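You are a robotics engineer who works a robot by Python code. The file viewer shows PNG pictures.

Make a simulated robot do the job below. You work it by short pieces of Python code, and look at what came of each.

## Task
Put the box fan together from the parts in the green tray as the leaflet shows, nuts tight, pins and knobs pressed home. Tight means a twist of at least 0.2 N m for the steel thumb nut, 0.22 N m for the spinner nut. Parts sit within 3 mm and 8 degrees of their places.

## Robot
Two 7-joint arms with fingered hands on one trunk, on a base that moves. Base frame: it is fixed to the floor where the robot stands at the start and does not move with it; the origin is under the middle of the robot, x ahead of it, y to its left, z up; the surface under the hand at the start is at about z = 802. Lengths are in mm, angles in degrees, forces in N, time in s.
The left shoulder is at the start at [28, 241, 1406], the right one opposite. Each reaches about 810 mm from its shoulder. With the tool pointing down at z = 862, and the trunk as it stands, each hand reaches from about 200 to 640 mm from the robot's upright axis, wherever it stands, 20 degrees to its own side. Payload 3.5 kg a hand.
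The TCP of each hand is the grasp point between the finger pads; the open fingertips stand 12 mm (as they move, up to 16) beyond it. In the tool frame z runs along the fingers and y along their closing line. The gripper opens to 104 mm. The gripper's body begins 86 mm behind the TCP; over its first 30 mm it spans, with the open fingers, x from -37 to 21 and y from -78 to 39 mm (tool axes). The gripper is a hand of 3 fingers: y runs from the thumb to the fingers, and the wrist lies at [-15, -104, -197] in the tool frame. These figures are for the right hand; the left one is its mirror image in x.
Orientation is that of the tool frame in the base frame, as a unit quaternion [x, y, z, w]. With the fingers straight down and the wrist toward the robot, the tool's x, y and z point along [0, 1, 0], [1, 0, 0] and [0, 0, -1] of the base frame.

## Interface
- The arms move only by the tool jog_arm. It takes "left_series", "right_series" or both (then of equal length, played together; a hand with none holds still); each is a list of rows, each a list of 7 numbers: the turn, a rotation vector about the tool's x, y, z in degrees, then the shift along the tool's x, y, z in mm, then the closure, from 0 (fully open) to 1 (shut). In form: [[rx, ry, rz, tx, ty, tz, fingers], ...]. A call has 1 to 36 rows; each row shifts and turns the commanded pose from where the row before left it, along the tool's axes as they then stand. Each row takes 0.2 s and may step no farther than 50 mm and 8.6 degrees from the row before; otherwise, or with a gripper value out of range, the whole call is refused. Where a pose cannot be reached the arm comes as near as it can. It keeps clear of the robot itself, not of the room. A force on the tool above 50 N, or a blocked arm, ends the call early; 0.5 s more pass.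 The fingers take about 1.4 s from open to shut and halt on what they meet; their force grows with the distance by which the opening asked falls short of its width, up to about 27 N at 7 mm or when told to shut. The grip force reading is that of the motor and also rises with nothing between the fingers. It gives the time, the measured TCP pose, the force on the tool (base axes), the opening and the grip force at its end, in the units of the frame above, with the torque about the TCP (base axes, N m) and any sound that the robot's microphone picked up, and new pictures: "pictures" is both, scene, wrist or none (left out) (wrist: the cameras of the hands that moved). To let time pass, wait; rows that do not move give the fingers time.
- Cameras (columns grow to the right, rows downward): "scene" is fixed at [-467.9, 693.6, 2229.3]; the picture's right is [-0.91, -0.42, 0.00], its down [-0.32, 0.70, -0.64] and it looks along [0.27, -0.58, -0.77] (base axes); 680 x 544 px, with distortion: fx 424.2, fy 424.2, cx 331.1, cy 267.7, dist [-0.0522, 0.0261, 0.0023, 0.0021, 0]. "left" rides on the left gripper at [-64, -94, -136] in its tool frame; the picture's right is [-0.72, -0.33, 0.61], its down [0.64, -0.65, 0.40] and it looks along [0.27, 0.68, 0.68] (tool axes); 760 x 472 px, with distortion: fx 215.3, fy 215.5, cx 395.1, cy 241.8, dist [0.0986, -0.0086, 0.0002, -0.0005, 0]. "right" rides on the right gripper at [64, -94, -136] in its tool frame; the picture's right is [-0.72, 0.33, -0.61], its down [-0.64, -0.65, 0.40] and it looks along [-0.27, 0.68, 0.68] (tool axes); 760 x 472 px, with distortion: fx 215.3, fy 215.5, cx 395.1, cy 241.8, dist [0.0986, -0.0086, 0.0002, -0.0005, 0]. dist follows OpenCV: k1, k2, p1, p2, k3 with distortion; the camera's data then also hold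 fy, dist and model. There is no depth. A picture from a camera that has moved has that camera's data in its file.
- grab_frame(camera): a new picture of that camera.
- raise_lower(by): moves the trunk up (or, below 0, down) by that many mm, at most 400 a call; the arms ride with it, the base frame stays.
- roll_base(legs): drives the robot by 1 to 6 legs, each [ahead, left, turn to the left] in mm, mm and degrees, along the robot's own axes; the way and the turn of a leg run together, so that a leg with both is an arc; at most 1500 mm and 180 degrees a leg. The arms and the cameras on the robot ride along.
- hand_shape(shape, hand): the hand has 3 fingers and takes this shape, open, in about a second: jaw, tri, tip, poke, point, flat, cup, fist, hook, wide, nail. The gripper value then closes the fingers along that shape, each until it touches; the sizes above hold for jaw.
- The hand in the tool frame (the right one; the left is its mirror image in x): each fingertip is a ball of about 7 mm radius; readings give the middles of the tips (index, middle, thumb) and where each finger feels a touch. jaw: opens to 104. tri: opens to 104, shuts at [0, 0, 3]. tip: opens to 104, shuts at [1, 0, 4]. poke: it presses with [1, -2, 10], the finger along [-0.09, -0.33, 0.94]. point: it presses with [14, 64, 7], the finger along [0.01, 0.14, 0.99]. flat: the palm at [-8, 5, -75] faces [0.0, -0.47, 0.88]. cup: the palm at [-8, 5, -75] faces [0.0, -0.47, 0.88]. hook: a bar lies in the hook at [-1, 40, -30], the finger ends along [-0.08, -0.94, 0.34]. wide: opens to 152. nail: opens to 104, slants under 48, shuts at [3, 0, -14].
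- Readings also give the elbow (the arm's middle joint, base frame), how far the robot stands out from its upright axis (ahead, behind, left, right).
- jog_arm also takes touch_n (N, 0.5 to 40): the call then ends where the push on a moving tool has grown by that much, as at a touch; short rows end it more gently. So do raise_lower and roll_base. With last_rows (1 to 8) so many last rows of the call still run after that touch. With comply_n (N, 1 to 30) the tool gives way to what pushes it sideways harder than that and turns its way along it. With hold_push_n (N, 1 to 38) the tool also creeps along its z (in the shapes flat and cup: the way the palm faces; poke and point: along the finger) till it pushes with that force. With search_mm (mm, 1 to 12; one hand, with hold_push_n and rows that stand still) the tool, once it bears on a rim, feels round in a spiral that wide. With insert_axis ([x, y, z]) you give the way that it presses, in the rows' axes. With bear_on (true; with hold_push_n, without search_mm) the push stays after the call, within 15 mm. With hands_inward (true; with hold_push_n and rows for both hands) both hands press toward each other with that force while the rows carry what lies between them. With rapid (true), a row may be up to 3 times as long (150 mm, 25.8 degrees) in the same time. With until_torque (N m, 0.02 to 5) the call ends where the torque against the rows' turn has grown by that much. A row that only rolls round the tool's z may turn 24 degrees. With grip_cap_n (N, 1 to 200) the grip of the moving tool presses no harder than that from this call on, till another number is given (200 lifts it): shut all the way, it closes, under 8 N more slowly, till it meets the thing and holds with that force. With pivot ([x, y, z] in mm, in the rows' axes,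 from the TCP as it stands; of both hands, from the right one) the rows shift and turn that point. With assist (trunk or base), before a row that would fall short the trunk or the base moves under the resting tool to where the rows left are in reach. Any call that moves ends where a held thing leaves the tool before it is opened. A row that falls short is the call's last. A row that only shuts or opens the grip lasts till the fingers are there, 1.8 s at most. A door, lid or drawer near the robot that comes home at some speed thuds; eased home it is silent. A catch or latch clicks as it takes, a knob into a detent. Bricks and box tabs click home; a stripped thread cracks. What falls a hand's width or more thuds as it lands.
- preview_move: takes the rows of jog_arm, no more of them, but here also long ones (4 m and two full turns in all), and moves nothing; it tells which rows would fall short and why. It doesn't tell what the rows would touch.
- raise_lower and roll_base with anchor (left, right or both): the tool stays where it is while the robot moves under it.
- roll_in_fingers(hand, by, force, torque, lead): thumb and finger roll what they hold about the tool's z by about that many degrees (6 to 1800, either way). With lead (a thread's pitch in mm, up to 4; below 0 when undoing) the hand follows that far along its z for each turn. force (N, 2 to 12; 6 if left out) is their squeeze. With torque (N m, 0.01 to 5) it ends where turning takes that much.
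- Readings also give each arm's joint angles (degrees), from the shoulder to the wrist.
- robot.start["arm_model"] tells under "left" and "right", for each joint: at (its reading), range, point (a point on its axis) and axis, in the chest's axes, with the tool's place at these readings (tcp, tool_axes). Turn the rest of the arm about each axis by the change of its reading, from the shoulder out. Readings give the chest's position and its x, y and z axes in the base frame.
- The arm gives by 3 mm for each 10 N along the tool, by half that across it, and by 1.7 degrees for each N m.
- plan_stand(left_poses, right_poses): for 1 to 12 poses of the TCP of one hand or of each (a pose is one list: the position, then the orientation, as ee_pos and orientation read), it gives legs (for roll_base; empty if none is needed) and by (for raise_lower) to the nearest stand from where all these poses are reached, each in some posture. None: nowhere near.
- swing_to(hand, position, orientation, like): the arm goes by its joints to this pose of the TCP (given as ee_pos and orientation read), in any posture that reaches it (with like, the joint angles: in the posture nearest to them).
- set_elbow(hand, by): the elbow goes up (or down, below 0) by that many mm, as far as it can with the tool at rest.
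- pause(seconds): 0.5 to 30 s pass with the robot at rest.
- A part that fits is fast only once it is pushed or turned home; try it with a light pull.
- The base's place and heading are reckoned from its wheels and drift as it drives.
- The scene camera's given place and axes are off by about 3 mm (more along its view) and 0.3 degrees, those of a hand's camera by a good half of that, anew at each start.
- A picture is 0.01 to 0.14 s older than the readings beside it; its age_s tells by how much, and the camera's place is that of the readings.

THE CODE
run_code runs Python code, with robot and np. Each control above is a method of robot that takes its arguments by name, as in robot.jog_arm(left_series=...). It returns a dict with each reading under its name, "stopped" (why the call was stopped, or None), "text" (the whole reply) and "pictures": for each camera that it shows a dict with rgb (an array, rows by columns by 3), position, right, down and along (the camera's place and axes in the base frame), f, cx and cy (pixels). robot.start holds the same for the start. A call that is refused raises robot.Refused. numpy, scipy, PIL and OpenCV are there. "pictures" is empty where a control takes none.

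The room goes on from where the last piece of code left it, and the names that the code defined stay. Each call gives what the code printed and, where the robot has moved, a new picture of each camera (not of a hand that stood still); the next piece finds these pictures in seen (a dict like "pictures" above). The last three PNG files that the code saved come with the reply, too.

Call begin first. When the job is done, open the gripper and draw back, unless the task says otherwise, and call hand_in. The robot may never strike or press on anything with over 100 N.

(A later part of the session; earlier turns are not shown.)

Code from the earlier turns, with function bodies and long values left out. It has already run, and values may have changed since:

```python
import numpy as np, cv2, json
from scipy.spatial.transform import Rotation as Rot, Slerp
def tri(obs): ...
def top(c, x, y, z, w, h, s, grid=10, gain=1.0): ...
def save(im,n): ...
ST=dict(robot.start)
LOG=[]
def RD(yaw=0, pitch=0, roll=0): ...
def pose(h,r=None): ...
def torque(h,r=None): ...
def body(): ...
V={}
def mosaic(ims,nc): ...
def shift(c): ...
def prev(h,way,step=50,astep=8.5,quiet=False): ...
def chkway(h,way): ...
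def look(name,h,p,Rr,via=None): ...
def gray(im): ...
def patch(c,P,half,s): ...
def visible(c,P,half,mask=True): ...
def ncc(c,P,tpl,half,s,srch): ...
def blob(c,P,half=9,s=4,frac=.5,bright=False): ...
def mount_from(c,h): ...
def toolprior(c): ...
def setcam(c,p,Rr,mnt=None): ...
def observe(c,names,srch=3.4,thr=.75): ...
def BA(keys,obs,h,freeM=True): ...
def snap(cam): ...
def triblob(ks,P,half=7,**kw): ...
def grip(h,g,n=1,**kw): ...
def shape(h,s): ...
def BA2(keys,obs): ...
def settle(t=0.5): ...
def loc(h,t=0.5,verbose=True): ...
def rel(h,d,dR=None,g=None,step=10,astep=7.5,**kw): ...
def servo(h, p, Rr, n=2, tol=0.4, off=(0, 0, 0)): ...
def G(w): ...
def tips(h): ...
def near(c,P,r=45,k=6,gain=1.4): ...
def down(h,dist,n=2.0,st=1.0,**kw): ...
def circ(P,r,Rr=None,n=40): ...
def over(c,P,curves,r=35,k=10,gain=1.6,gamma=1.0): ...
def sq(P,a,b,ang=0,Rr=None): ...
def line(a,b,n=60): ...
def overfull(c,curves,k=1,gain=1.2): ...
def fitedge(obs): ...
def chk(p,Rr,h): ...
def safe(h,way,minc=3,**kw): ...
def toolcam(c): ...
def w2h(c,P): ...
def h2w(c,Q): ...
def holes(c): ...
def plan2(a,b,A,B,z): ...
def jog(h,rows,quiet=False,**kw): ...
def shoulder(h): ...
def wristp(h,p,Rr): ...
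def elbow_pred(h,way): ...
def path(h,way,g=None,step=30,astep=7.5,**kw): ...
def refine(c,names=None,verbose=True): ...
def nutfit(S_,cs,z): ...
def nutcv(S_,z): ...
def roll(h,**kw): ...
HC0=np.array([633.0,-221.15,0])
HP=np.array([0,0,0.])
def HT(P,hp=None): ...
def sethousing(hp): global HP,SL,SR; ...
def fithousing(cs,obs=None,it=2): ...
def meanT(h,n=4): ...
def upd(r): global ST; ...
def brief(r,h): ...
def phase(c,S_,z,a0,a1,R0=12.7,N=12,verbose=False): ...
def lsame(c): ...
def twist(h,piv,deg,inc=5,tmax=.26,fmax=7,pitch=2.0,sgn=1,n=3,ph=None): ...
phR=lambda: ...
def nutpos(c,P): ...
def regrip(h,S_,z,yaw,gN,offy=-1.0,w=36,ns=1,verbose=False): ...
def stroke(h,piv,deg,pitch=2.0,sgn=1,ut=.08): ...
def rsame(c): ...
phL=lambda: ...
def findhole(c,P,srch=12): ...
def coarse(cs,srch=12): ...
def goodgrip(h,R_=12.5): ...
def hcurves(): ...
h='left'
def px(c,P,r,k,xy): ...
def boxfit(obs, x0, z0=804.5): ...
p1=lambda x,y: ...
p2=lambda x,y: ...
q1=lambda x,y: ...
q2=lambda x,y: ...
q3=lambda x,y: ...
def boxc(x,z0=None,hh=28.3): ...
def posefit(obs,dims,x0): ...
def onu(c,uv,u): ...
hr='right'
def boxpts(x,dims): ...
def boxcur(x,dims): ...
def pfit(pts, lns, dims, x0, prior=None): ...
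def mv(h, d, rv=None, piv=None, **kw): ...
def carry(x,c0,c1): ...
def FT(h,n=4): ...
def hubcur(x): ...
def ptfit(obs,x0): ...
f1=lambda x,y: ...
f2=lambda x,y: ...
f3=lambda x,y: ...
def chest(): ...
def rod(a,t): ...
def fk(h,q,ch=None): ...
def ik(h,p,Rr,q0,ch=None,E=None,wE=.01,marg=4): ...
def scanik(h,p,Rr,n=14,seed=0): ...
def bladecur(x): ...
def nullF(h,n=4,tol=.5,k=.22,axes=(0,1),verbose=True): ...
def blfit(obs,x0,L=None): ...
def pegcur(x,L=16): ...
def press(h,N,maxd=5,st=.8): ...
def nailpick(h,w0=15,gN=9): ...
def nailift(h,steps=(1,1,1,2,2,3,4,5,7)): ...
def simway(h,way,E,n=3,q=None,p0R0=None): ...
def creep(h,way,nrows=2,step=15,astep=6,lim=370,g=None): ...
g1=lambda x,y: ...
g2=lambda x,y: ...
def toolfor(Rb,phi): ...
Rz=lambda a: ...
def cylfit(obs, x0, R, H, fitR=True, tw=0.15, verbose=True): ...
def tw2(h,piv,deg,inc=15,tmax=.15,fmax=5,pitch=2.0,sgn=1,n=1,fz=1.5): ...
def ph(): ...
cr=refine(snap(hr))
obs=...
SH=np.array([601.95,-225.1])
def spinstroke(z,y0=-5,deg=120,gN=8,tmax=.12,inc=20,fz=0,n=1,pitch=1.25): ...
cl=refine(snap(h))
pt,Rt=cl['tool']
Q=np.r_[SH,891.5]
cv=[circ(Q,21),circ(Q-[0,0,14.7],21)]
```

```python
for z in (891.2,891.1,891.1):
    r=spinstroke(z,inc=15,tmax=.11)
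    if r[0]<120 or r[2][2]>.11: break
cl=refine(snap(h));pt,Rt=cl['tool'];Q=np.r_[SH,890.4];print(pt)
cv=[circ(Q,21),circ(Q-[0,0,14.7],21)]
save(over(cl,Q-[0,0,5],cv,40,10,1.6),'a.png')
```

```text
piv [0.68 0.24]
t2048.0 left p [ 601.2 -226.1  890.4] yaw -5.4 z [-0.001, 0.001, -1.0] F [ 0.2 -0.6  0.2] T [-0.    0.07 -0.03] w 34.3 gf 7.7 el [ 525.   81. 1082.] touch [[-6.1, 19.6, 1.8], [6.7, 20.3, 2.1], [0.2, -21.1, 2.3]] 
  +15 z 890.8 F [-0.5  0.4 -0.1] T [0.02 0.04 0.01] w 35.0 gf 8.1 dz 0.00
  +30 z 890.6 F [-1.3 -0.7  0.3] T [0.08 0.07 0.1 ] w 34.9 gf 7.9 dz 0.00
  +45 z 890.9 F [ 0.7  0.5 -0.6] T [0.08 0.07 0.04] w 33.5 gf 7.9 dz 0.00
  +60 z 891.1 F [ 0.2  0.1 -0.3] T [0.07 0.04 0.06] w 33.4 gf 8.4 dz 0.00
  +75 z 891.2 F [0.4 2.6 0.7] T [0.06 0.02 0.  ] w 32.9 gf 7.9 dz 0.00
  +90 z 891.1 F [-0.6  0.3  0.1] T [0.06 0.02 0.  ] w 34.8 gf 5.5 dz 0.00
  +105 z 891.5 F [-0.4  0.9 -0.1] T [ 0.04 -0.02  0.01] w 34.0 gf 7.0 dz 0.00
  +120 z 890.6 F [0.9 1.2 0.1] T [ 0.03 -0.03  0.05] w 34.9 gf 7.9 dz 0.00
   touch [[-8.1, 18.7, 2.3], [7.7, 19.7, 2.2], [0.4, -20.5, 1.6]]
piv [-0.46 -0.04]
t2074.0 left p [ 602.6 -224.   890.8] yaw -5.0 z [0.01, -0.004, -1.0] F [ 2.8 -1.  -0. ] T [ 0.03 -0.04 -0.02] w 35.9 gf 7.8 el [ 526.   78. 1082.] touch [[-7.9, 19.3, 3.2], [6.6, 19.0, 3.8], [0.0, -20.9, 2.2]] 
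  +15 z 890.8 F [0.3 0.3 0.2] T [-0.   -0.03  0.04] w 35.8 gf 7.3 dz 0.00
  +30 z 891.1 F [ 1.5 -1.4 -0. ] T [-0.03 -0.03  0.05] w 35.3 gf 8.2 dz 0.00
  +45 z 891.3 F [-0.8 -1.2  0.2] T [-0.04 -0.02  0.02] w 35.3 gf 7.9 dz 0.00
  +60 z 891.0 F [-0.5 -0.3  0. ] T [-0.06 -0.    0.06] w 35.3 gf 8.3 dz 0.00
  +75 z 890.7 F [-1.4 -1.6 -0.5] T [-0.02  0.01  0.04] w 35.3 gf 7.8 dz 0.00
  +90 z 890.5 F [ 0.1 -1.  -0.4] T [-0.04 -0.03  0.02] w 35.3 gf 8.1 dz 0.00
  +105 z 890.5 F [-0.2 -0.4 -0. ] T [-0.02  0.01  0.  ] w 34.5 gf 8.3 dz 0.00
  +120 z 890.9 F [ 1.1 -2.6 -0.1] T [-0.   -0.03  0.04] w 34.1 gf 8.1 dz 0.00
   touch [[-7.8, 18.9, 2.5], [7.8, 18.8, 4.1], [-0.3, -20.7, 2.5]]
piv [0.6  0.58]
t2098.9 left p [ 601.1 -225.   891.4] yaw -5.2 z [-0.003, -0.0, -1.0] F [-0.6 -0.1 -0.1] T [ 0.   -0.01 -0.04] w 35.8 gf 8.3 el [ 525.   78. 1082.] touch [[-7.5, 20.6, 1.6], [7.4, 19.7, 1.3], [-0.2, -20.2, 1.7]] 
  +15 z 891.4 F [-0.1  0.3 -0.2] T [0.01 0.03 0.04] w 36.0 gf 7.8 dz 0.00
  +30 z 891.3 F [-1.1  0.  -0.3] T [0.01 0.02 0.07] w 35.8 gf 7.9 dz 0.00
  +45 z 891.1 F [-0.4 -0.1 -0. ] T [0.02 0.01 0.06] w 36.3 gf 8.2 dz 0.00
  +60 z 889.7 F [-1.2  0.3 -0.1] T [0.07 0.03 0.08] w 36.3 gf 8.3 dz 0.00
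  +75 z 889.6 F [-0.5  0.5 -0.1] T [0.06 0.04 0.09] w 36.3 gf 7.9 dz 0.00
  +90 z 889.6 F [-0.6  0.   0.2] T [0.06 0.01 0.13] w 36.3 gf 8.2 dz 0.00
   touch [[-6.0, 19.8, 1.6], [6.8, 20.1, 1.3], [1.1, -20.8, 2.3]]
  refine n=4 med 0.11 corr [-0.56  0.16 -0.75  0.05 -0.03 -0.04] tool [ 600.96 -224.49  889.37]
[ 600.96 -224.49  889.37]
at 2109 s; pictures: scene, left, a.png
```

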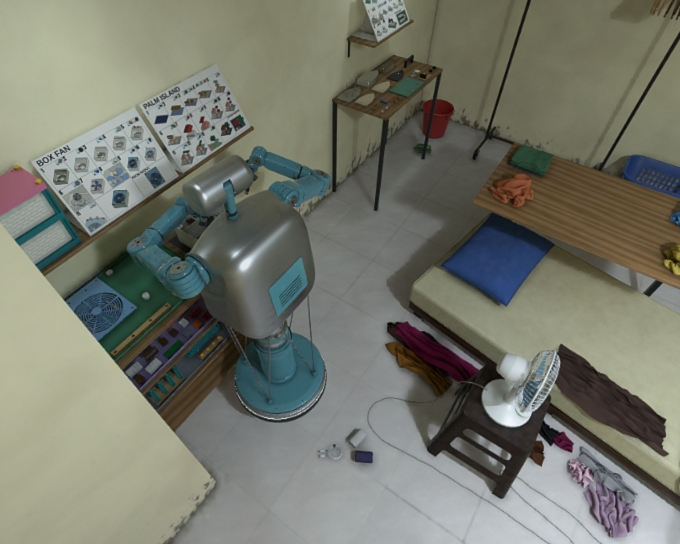

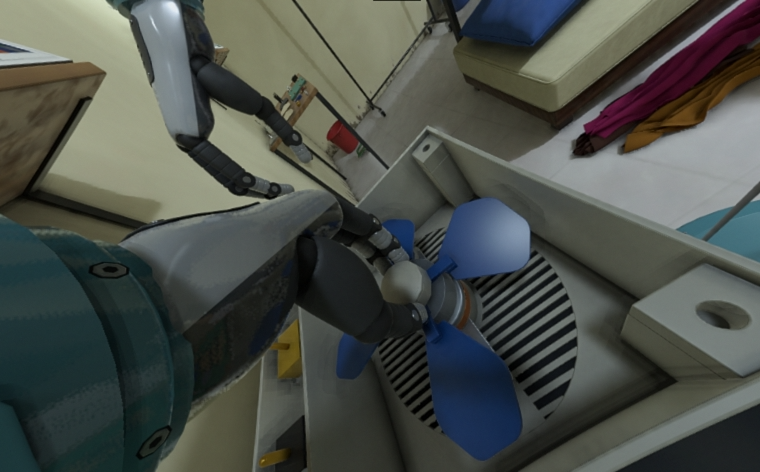

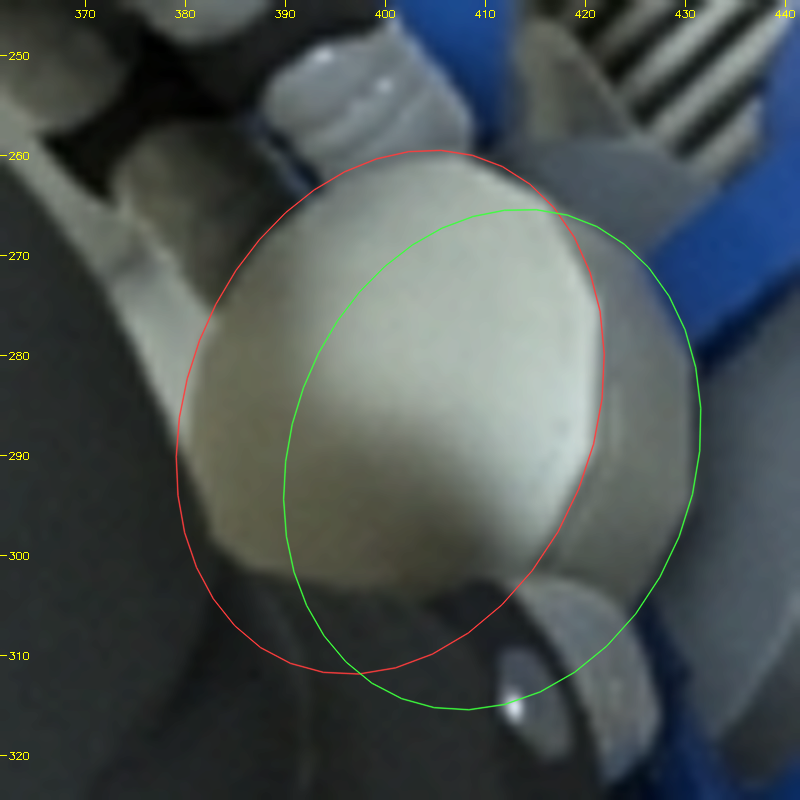

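```python
def ph():
    c=refine(snap(h),verbose=False);y=np.degrees(np.arctan2(*pose(h)[1].as_matrix()[[1,0],1]))
    a=phase(c,SH,890.3,y-125,y-10,R0=21)
    return 'yaw %.1f phase %.1f (%.2f/%.2f) z %.1f'%(y,a[0],a[1],a[2],c['tool'][0][2])
grip(h,1.0,2,grip_cap_n=11);settle(1);brief(ST,h);print(ph())
r=twist(h,(.2,.5),30,inc=5,tmax=.27,fmax=5,pitch=1.25,n=3,ph=ph)
```

```text
t2109.4 left p [ 602.9 -224.7  889.7] yaw -94.9 z [-0.01, 0.006, -1.0] F [-0.  0. -0.] T [ 0.14 -0.01  0.09] w 34.2 gf 11.5 el [ 549.  146. 1101.] touch [[-7.3, 18.1, 1.9], [7.0, 19.5, 0.8], [1.6, -19.8, 3.1]] 
t2110.4 left p [ 602.8 -224.7  889.7] yaw -95.0 z [-0.01, 0.006, -1.0] F [ 0.1 -0.1 -0.3] T [0.08 0.01 0.17] w 34.2 gf 11.1 el [ 551.  147. 1105.] touch [[-7.5, 19.2, 2.1], [6.7, 20.1, 0.7], [0.5, -20.4, 3.1]] 
yaw -95.0 phase 4.0 (0.23/0.41) z 889.6
  +5 F [-0.48  0.68  0.25] Tz 0.117 w 33.8 gf 11.2 touch [[-7.9, 19.0, 1.5], [6.2, 20.0, 0.7], [0.9, -20.2, 2.4]] ph yaw -100.0 phase 2.0 (0.22/0.35) z 889.6
  +10 F [-1.02  0.39 -0.  ] Tz 0.123 w 34.6 gf 10.9 touch [[-8.0, 20.3, 2.2], [7.4, 20.3, 1.3], [2.1, -20.1, 2.3]] ph yaw -104.8 phase 29.0 (0.22/0.33) z 890.1
  +15 F [-2.43  2.48  0.06] Tz 0.123 w 34.7 gf 11.4 touch [[-6.9, 19.8, 0.9], [7.0, 19.6, 0.6], [2.1, -20.4, 3.4]] ph yaw -110.0 phase 19.5 (0.23/0.40) z 889.8
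  +20 F [-1.03  0.83 -0.18] Tz 0.147 w 34.7 gf 10.9 touch [[-7.6, 20.1, 0.9], [6.6, 20.3, 1.4], [1.8, -19.5, 3.9]] ph yaw -114.8 phase 19.0 (0.28/0.35) z 890.0
  +25 F [-1.13  0.65  0.01] Tz 0.120 w 33.6 gf 11.2 touch [[-6.5, 20.0, 2.0], [7.0, 20.9, 2.0], [2.0, -20.4, 3.7]] ph yaw -120.1 phase 9.0 (0.31/0.41) z 890.0
  +30 F [-0.55  0.58  0.04] Tz 0.120 w 33.2 gf 11.0 touch [[-7.6, 18.6, 2.1], [7.4, 20.1, 1.7], [1.8, -20.0, 3.7]] ph yaw -124.8 phase 1.5 (0.30/0.44) z 889.2
at 2124 s; pictures: scene, left
```

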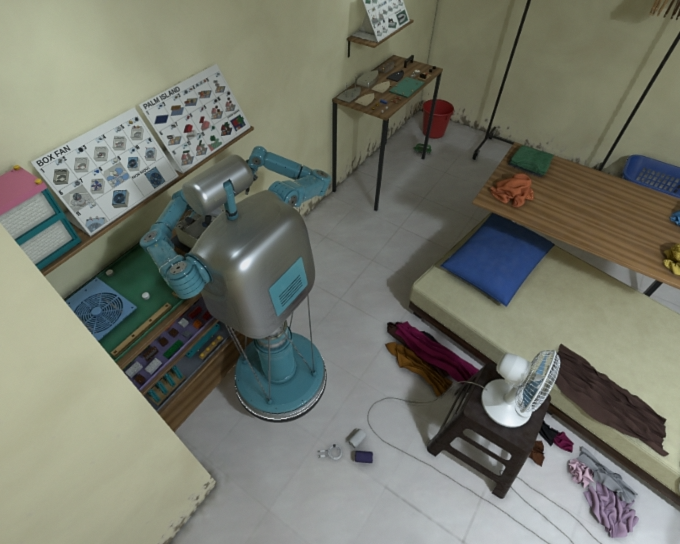

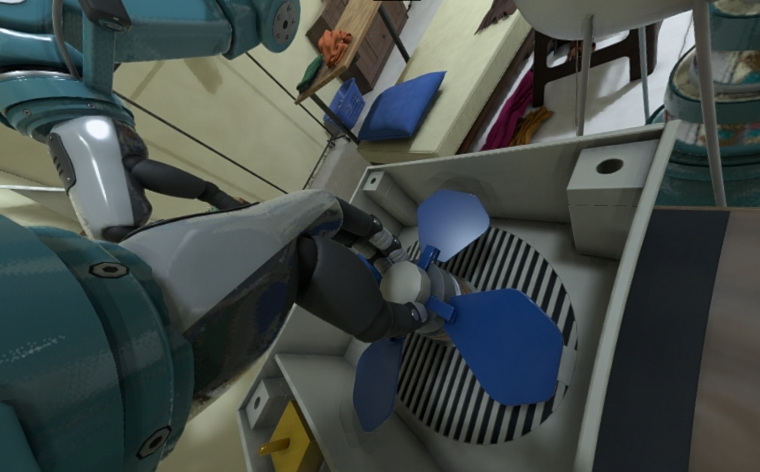

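```python
jog(h,[[0,0,-2,0,0,0,1.0]],pivot=[.2,.5,4.0],quiet=True)
piv=regrip(h,SH,890.2,-8,11,offy=.5,w=54);print(piv);brief(ST,h)
nullF(h,2,tol=1.0,verbose=False);print(meanT(h,4),ph())
r=twist(h,(.2,.5),120,inc=10,tmax=.27,fmax=5,pitch=1.25,n=3,ph=ph)
```

```text
(np.float64(-0.11014628916420216), np.float64(0.11236319407979196))
t2137.7 left p [ 601.4 -224.6  889. ] yaw -8.1 z [0.0, 0.0, -1.0] F [ 1.5  0.2 -0.1] T [ 0.02 -0.06  0.06] w 34.0 gf 10.7 el [ 524.   85. 1076.] touch [[-8.2, 19.8, 3.6], [5.7, 19.2, 3.7], [-0.1, -21.3, 0.6]] 
(array([ 0.46,  0.53, -0.01]), array([-0.01, -0.05,  0.07])) yaw -8.1 phase 21.0 (0.17/0.45) z 889.7
  +10 F [1.76 1.79 0.04] Tz 0.140 w 34.5 gf 10.3 touch [[-8.6, 18.3, 2.5], [6.9, 20.0, 4.5], [-1.6, -21.7, 3.1]] ph yaw -17.7 phase 11.0 (0.13/0.25) z 890.0
  +20 F [ 2.02  2.41 -0.01] Tz 0.187 w 34.1 gf 10.6 touch [[-9.7, 18.6, 4.0], [6.8, 18.6, 4.1], [0.2, -20.4, 1.0]] ph yaw -27.8 phase 23.5 (0.12/0.28) z 890.0
  +30 F [-1.96 -1.17 -0.12] Tz 0.137 w 33.6 gf 11.2 touch [[-7.3, 19.0, 2.7], [7.3, 18.7, 3.0], [0.1, -21.3, 0.6]] ph yaw -37.8 phase 29.0 (0.23/0.36) z 890.0
  +40 F [ 0.09  1.05 -0.59] Tz 0.190 w 33.0 gf 10.8 touch [[-7.2, 19.7, 2.3], [7.3, 18.1, 2.4], [0.3, -20.8, 0.7]] ph yaw -47.5 phase 10.0 (0.11/0.17) z 889.5
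  +50 F [-0.64  0.78 -2.53] Tz 0.167 w 31.2 gf 10.8 touch [[-7.5, 19.7, 2.2], [6.7, 19.1, 2.3], [-0.2, -21.7, 1.6]] ph yaw -57.8 phase 11.5 (0.33/0.56) z 890.1
  +60 F [-0.68  0.92 -2.27] Tz 0.200 w 31.3 gf 11.3 touch [[-6.5, 20.0, 2.7], [6.9, 19.7, 1.4], [0.0, -20.8, 1.7]] ph yaw -67.8 phase 28.5 (0.28/0.44) z 890.1
  +70 F [-1.81  0.31 -2.93] Tz 0.287 w 31.7 gf 10.5 touch [[-7.6, 18.9, 1.8], [7.1, 18.6, 1.2], [-0.2, -20.6, 3.2]] ph yaw -77.3 phase 22.5 (0.28/0.46) z 889.6
at 2162 s; pictures: scene, left
```

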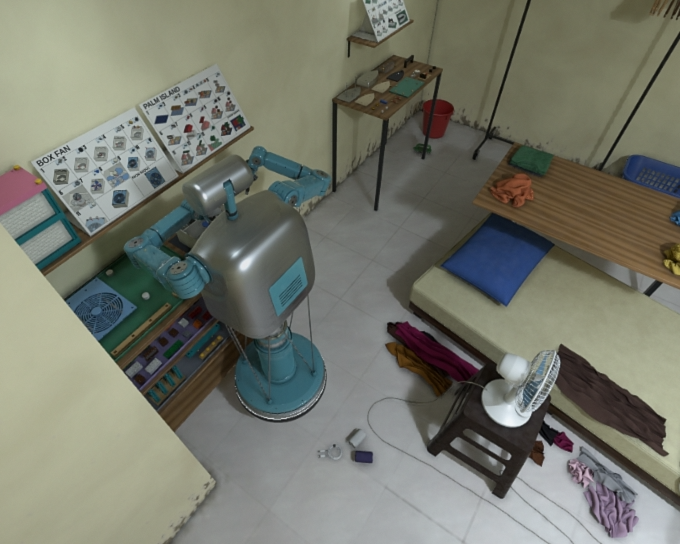

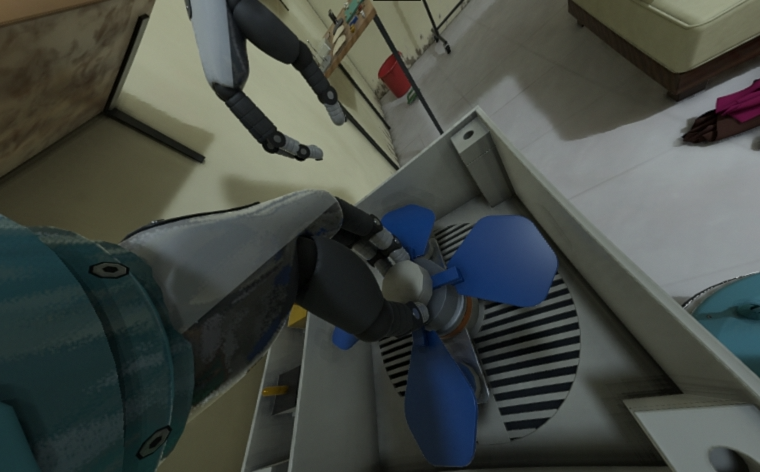

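```python
Ts=[];tt=[]
for i in range(10):
    r=settle(.5);Ts.append(torque(h,r));tt.append(r['left_touch'])
print(np.mean(Ts,0),np.std(Ts,0));print(np.mean(np.array(tt,float),0));brief(ST,h)
cr=refine(snap(hr));cl=refine(snap(h))
save(mosaic([over(cl,[602,-225,880],[],45,9,1.6),over(cr,[602,-225,880],[],58,7,1.6)],2),'a.png')
```

```text
[0.05 0.04 0.26] [0.02 0.02 0.02]
[[ -6.75  19.04   2.19]
 [  8.08  19.76   1.81]
 [ -0.09 -21.02   2.86]]
t2167.3 left p [ 601.5 -225.   890. ] yaw -77.3 z [-0.002, -0.002, -1.0] F [-2.5  0.1 -3. ] T [0.05 0.07 0.25] w 31.7 gf 10.9 el [ 552.  158. 1108.] touch [[-7.2, 19.0, 2.1], [8.1, 19.9, 2.0], [0.5, -20.8, 3.1]] 
  refine n=4 med 0.27 corr [ 0.22  0.    0.37 -0.13 -0.   -0.02] tool [ 629.57 -419.55  950.71]
  refine n=4 med 0.17 corr [ 0.15 -0.28 -0.98  0.02  0.03 -0.01] tool [ 601.8  -224.83  889.53]
at 2168 s; pictures: scene, a.png
```

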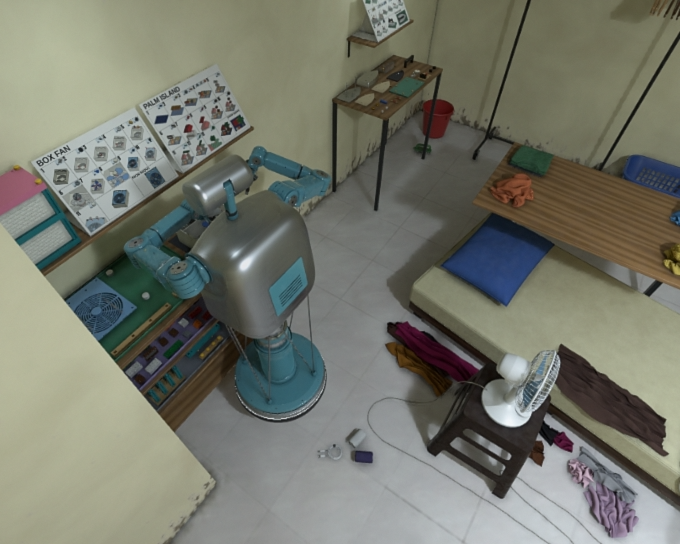

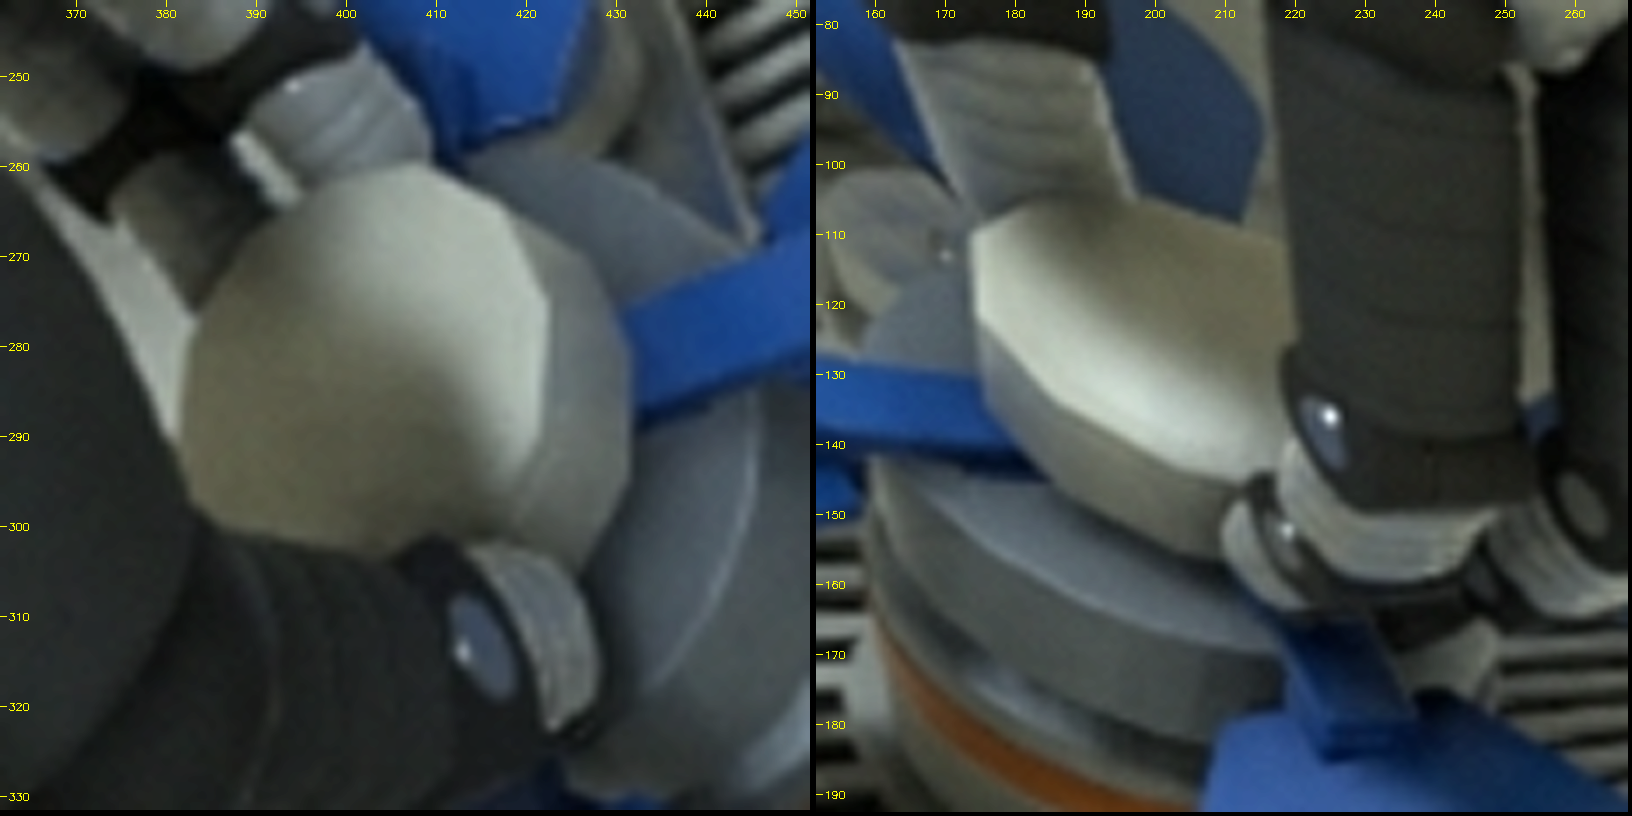

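```python
jog(h,[[0,0,-2,0,0,0,1.0]]*2,pivot=[.2,.5,4.0],quiet=True)
grip(h,G(54),1,quiet=True)
rel(h,[0,0,32],step=6,quiet=True)
shape(h,'tip');grip(h,G(54),1,grip_cap_n=7,quiet=True)
settle(.5);cl=refine(snap(h));cr=refine(snap(hr))
print(phase(cl,SH,890.3,-200,-60,R0=21),phase(cr,SH,890.3,-200,-60,R0=21))
save(mosaic([top(cl,602,-225,890.3,70,70,9,10,1.5),top(cr,602,-225,890.3,70,70,9,10,1.5),top(cl,602,-225,875.6,110,110,5.7,10,1.5),top(cr,602,-225,875.6,110,110,5.7,10,1.5)],2),'a.png')
```

```text
refine n=4 med 0.28 corr [-0.64 -0.1  -0.88 -0.04  0.04 -0.39] tool [ 602.3  -224.    922.03]
  refine n=5 med 0.32 corr [-0.13 -1.14  1.85  0.01  0.02 -0.35] tool [ 629.   -420.53  952.42]
(np.float64(28.5), np.float64(0.298), np.float64(0.438), 94) (np.float64(26.0), np.float64(0.289), np.float64(0.531), 89)
at 2176 s; pictures: scene, left, a.png
```

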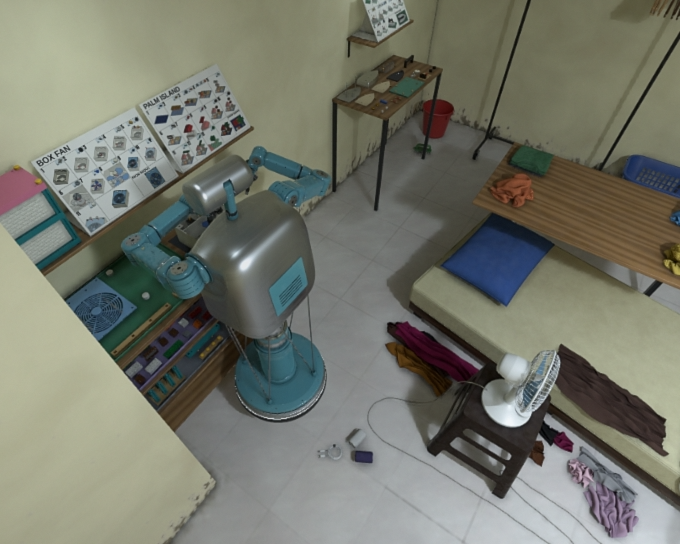

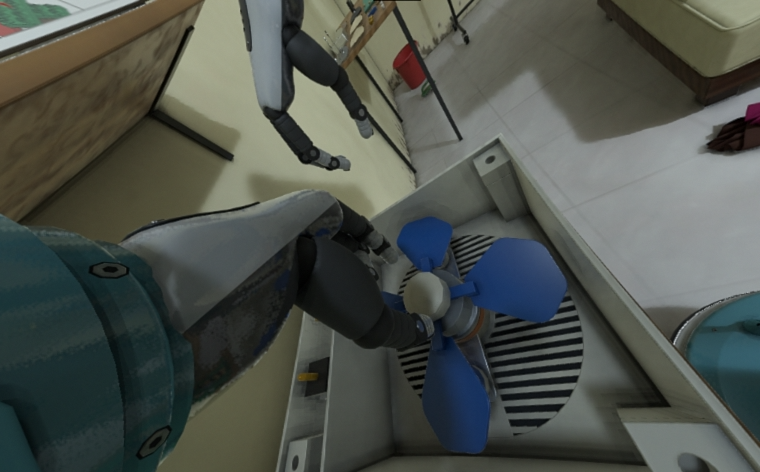

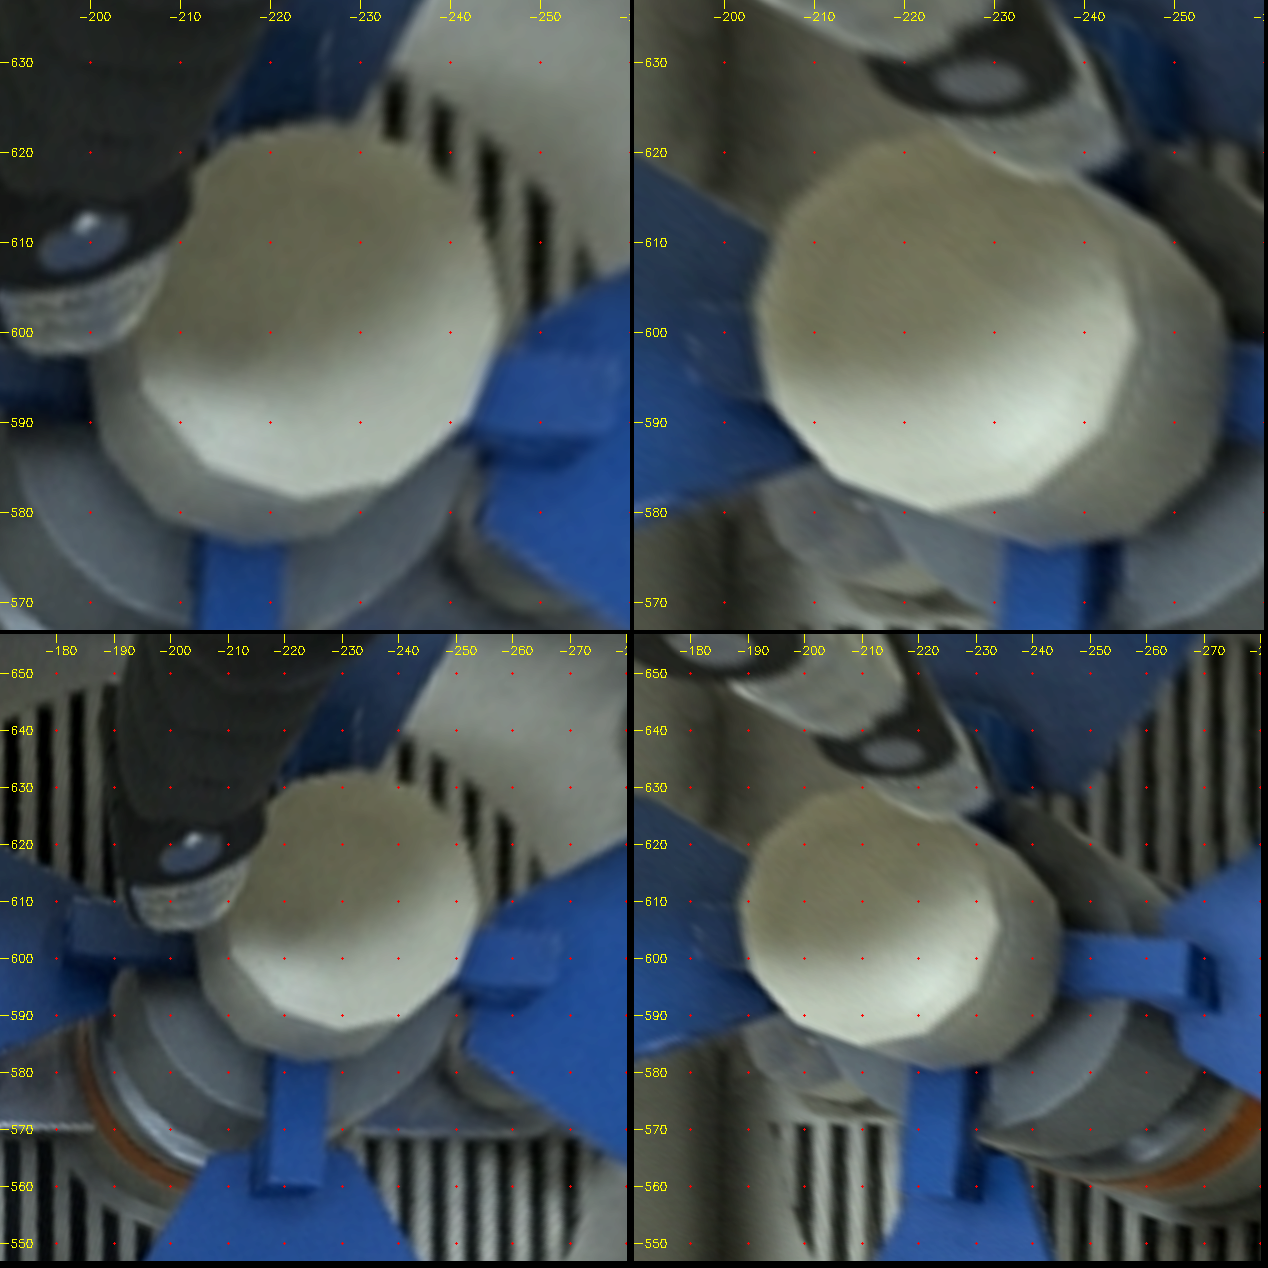

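```python
HPold=np.array(HP).copy();print(HPold)
fithousing([cl,cr])
SH=HT(np.r_[Rot.from_euler('z',-HPold[2],degrees=True).apply(np.r_[SH,0]-HC0-[HPold[0],HPold[1],0])+HC0])[:2];print(SH)
path(h,[(np.r_[SH,912],RD(-44))],step=10)
c=servo(h,np.r_[SH,904],RD(-44),n=2,tol=.6,off=(0,-.5,0))
down(h,16.5,2.0,1.5)
c=loc(h);print(c['tool'][0]);tips(h)
grip(h,1.0,3,grip_cap_n=7);tips(h)
nullF(h,3,tol=.8)
grip(h,1.0,3,grip_cap_n=13);tips(h);print(meanT(h,4),ph())
```

```text
[-30.77  -3.34  -0.21]
housing [-30.58  -2.69  -0.78] n [4, 7] cost 36.1
[ 602.13 -224.44]
t2176.7 left p [ 602.  -224.1  911.1] yaw -44.1 z [0.004, 0.002, -1.0] F [-0.2 -0.3 -0.4] T [ 0.03 -0.02  0.  ] w 54.6 gf 0.0 el [ 550.  136. 1110.]  
  servo n=5 left over [-0.13 -0.23  0.39] 0.29 deg
t2180.8 left p [ 601.6 -224.8  886.5] yaw -43.8 z [-0.004, -0.002, -1.0] F [ 1.1 -0.4  1.3] T [-0.   -0.04  0.02] w 54.6 gf 0.1 el [ 547.  139. 1098.]  
  refine n=4 med 0.34 corr [ 0.42 -0.19 -0.46 -0.05  0.17  0.42] tool [ 601.86 -225.    886.96]
[ 601.86 -225.    886.96]
  tips [[-0.1, 34.7, 3.5], [8.3, -4.8, -47.5], [0.1, -34.7, 2.6]]
t2183.0 left p [ 601.8 -225.3  886.7] yaw -43.8 z [-0.004, -0.002, -1.0] F [ 0.3 -0.4  0. ] T [0.   0.03 0.  ] w 34.4 gf 6.6 el [ 547.  139. 1098.] touch [[0.7, 19.8, 3.9], None, [-0.8, -20.6, 3.2]] 
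  tips [[0.1, 23.8, 4.3], [8.9, -4.0, -51.4], [0.7, -25.6, 2.9]]
   F [ 0.86 -1.1   0.29] p [ 601.7 -225.2  886.6]
   F [ 0.41 -1.08  0.06] p [ 601.8 -225.2  886.6]
   F [ 0.3  -0.41  0.25] p [ 603.6 -225.3  887.7]
t2186.7 left p [ 603.6 -225.3  887.8] yaw -43.8 z [-0.004, -0.002, -1.0] F [ 0.3 -0.5  0. ] T [ 0.02  0.01 -0.06] w 34.1 gf 12.8 el [ 549.  138. 1095.] touch [[1.2, 18.5, 4.0], None, [-1.0, -21.3, 2.9]] 
  tips [[0.1, 22.9, 4.2], [8.7, -1.7, -59.6], [0.2, -25.9, 3.5]]
(array([ 0.36, -0.2 ,  0.07]), array([ 0.02, -0.01, -0.07])) yaw -43.8 phase 26.0 (0.24/0.41) z 887.1
at 2189 s; pictures: scene, left
```

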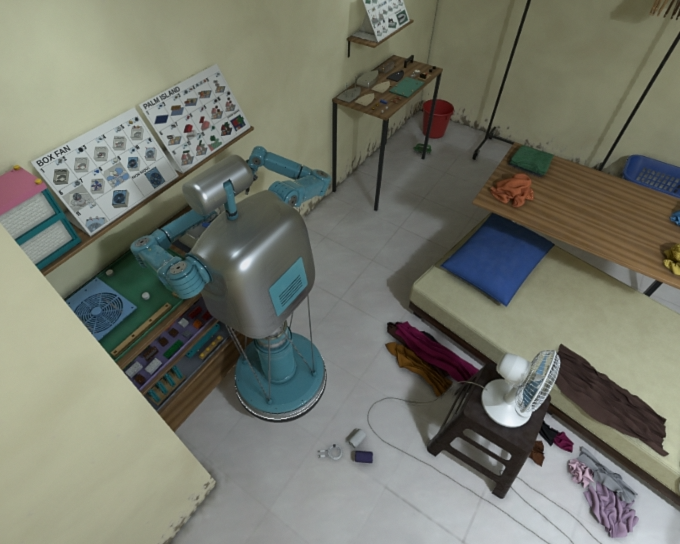

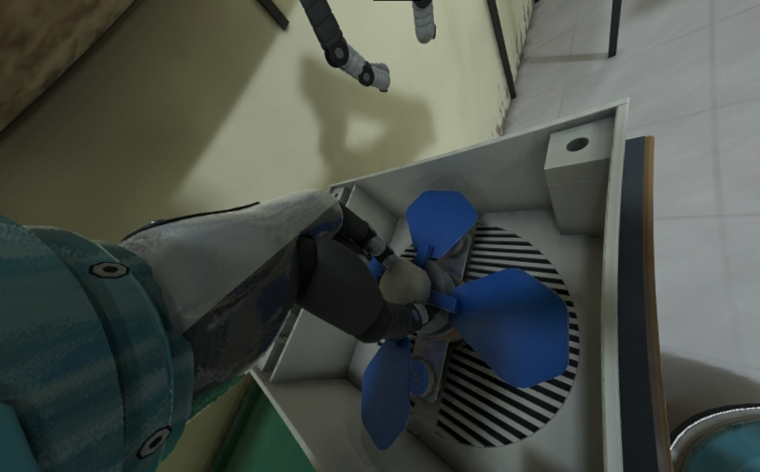

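```python
r=twist(h,(0,-.7),22,inc=2.75,tmax=.275,fmax=5,pitch=1.25,n=4,ph=ph);tips(h)
```

```text
+2 F [ 0.48  0.21 -0.08] Tz 0.013 w 33.9 gf 12.8 touch [[0.7, 19.3, 3.7], None, [-1.9, -20.5, 2.7]] ph yaw -46.3 phase 21.5 (0.17/0.29) z 887.1
  +5 F [0.31 0.49 0.08] Tz 0.117 w 32.7 gf 12.7 touch [[0.7, 18.8, 4.1], None, [-0.6, -20.6, 2.5]] ph yaw -49.1 phase 26.0 (0.04/0.17) z 886.9
  +8 F [-0.96  0.01  0.02] Tz 0.210 w 31.8 gf 12.6 touch [[1.3, 18.8, 4.0], None, [-0.2, -20.9, 2.4]] ph yaw -51.5 phase 16.5 (0.23/0.51) z 887.2
  +11 F [-2.33 -1.   -0.07] Tz 0.250 w 31.8 gf 13.1 touch [[-1.5, 19.0, 2.8], None, [1.1, -21.0, 0.9]] ph yaw -54.2 phase 24.5 (0.12/0.25) z 887.4
  +13 F [-1.87 -0.26 -0.05] Tz 0.245 w 32.8 gf 12.6 touch [[-0.9, 17.8, 3.8], None, [0.1, -20.3, 1.2]] ph yaw -56.9 phase 20.0 (0.22/0.45) z 887.0
  +16 F [0.8  1.49 0.01] Tz 0.250 w 32.6 gf 13.0 touch [[-1.0, 17.7, 3.3], None, [-1.0, -20.5, 0.1]] ph yaw -60.0 phase 18.5 (0.16/0.31) z 887.1
  +19 F [-0.36  1.43 -0.1 ] Tz 0.258 w 31.8 gf 13.1 touch [[-0.3, 18.5, 3.9], None, [-0.9, -20.6, -0.3]] ph yaw -62.7 phase 24.5 (0.19/0.42) z 887.3
  +22 F [-1.28  0.65  0.04] Tz 0.287 w 32.8 gf 12.9 touch [[-0.7, 19.2, 4.0], None, [-0.8, -20.0, 0.3]] ph yaw -65.1 phase 20.5 (0.33/0.51) z 887.1
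  tips [[-0.2, 22.7, 3.6], [8.7, -1.7, -59.6], [-0.8, -25.1, 3.1]]
at 2215 s; pictures: scene, left
```

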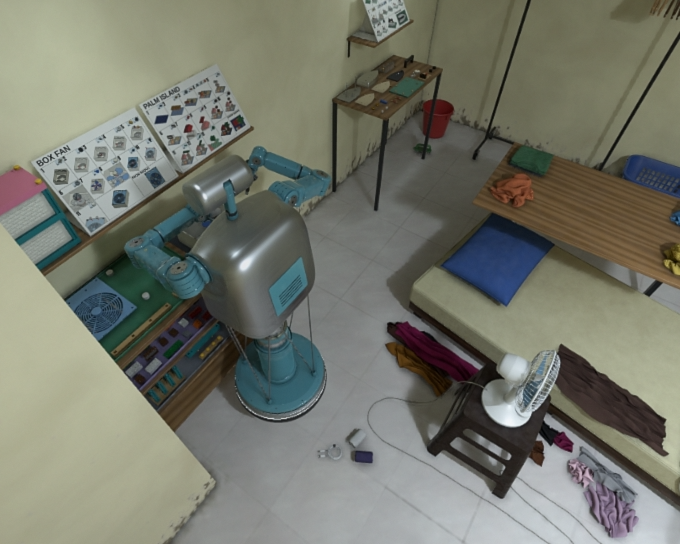

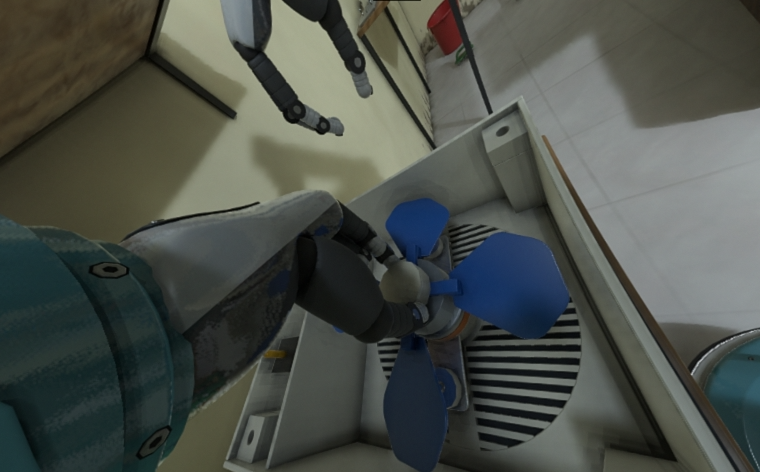

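```python
print(meanT(h,10))
jog(h,[[0,0,-2,0,0,0,1.0]]*2,pivot=[0,-.7,4.0],quiet=True)
grip(h,G(54),1,grip_cap_n=7)
print(meanT(h,10));brief(ST,h)
rel(h,[0,0,32],step=6,quiet=True)
settle(.5);cl=refine(snap(h));cr=refine(snap(hr))
print(phase(cl,SH,890.3,-200,-60,R0=21),phase(cr,SH,890.3,-200,-60,R0=21))
save(mosaic([top(cl,602,-225,890.3,70,70,9,10,1.5),top(cr,602,-225,890.3,70,70,9,10,1.5)],2),'a.png')
```

```text
(array([-1.04,  0.52, -0.03]), array([-0.08, -0.05,  0.3 ]))
t2223.1 left p [ 602.3 -226.9  886. ] yaw -62.1 z [-0.005, -0.01, -1.0] F [-0.3 -0.  -0.6] T [-0.02 -0.01  0.  ] w 53.6 gf 0.0 el [ 553.  151. 1105.]  
(array([-0.08, -0.01, -0.01]), array([-0., -0.,  0.]))
t2228.2 left p [ 602.3 -226.9  886.1] yaw -62.1 z [-0.005, -0.01, -1.0] F [ 0.1  0.1 -0.2] T [-0.    0.02  0.03] w 53.6 gf 0.0 el [ 553.  151. 1105.]  
  refine n=5 med 0.29 corr [-0.89  0.84 -0.35  0.01  0.22  0.12] tool [ 601.77 -225.29  919.1 ]
  refine n=5 med 0.28 corr [-0.16  0.19  0.34 -0.    0.03  0.16] tool [ 628.96 -419.16  950.91]
(np.float64(22.5), np.float64(0.251), np.float64(0.494), 87) (np.float64(24.0), np.float64(0.242), np.float64(0.345), 86)
at 2230 s; pictures: scene, left, a.png
```

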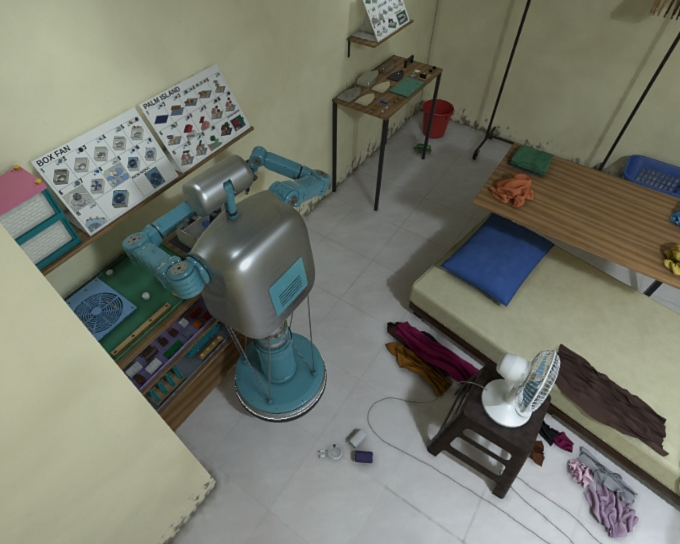

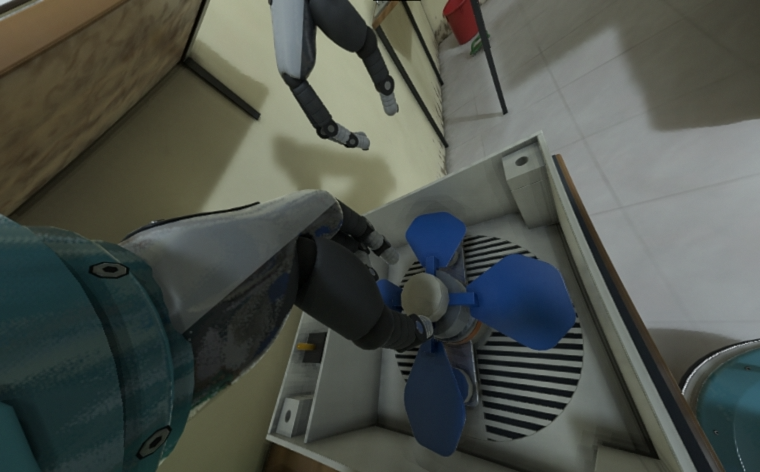

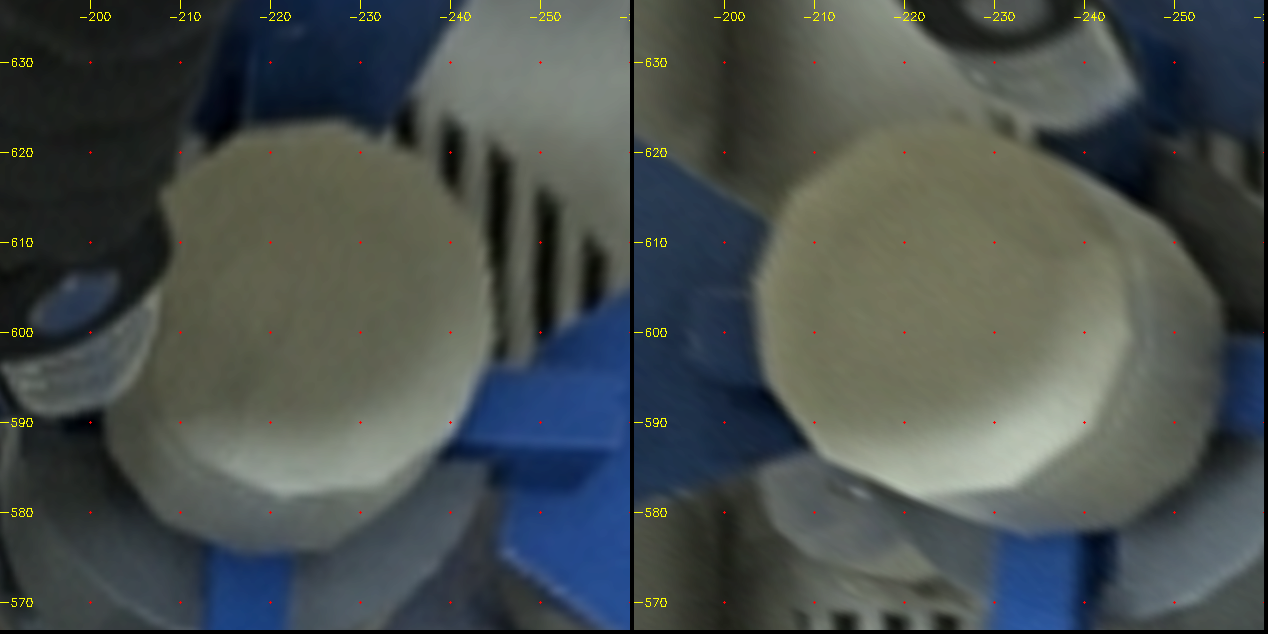

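```python
safe(h,[((602,-215,945),RD(-55)),((605,-120,948),RD(-35))])
shape(h,'tri');grip(h,G(55),1,grip_cap_n=7,quiet=True)
creep(h,[((622,20,940),RD(-10)),((660,150,890),RD(0))],4,20,6,365)
upd(robot.set_elbow(hand='left',by=-40))
creep(h,[((690,300,875),RD(10))],3,18,6,368)
settle(.5);V['G1']=snap(h)
creep(h,[((700,400,872),RD(10))],3,15,6,368)
settle(.5);V['G2']=snap(h)
save(mosaic([top(V['G1'],770,375,815,290,340,2.6,20,1.5),top(V['G2'],770,375,815,290,340,2.6,20,1.5)],2),'a.png')
save(mosaic([V['G1']['rgb'],V['G2']['rgb']],2),'b.png')
```

```text
t2231.7 left p [ 603.3 -117.6  948.6] yaw -34.6 z [0.006, 0.002, -1.0] F [-0.7 -0.5 -0.1] T [-0.01  0.02  0.04] w 53.7 gf 0.0 el [ 555.  231. 1136.]  
   [614. -39. 945.] el [ 540.  292. 1133.] [ 87.  27. -89. 126.  44. -85.  79.]
   [628.  36. 934.] el [ 509.  347. 1132.] [ 86.  38. -89. 130.  42. -87.  84.]
   [647. 100. 908.] el [ 469.  390. 1122.] [ 82.  49. -90. 129.  38. -80.  81.]
   lowered [ 459.  388. 1088.]
   [660. 148. 890.] el [ 435.  414. 1094.] [ 68.  55. -77. 126.  35. -78.  72.]
   lowered [ 418.  406. 1052.]
Traceback (most recent call last):
  File "code267", line 3, in <module>
    creep(h,[((622,20,940),RD(-10)),((660,150,890),RD(0))],4,20,6,365)
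    ~~~~~^^^^^^^^^^^^^^^^^^^^^^^^^^^^^^^^^^^^^^^^^^^^^^^^^^^^^^^^^^^^^
  File "code190", line 11, in creep
    if RT.apply(ST[h+'_elbow'])[1]>405: raise Exception('elbow')
                                        ^^^^^^^^^^^^^^^^^^^^^^^^
Exception: elbow
at 2241 s; pictures: scene, left
```

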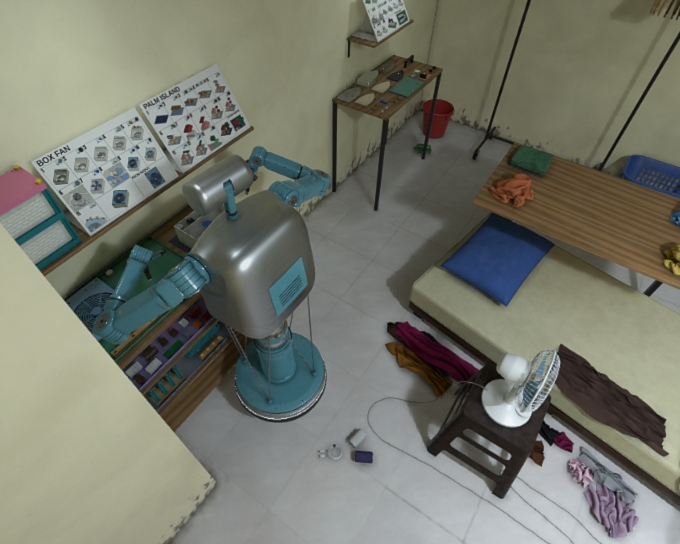

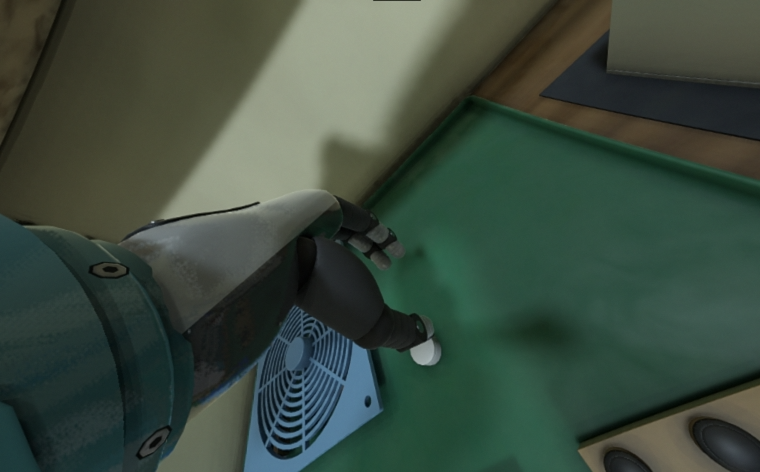

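```python
upd(robot.set_elbow(hand='left',by=-125));brief(ST,h)
creep(h,[((690,300,875),RD(10))],3,18,6,368)
settle(.5);V['G1']=snap(h)
creep(h,[((700,400,872),RD(10))],3,15,6,368)
settle(.5);V['G2']=snap(h)
save(mosaic([top(V['G1'],770,375,815,290,340,2.6,20,1.5),top(V['G2'],770,375,815,290,340,2.6,20,1.5)],2),'a.png')
save(mosaic([V['G1']['rgb'],V['G2']['rgb']],2),'b.png')
```

```text
t2242.3 left p [661.1 148.8 889.9] yaw -0.2 z [0.0, 0.0, -1.0] F [ 0.7 -0.2  0. ] T [ 0.02 -0.01 -0.03] w 54.5 gf 0.0 el [369. 296. 926.]  
   [670. 199. 885.] el [356. 317. 933.] [ 23.  28. -12. 124.  18. -95.  28.]
   [679. 249. 879.] el [346. 335. 939.] [ 21.  32.  -6. 120.  22. -91.  25.]
   [689. 301. 874.] el [337. 351. 949.] [ 20.  34.  -1. 115.  25. -87.  23.]
   [694. 344. 874.] el [334. 367. 958.] [ 19.  38.   3. 110.  30. -83.  18.]
   [699. 384. 874.] el [333. 381. 969.] [ 20.  41.   6. 103.  34. -80.  13.]
   lowered [362. 311. 928.]
   [701. 400. 873.] el [365. 318. 935.] [ 25.  25.  20. 101.  24. -88.  -5.]
at 2250 s; pictures: scene, left, a.png, b.png
```

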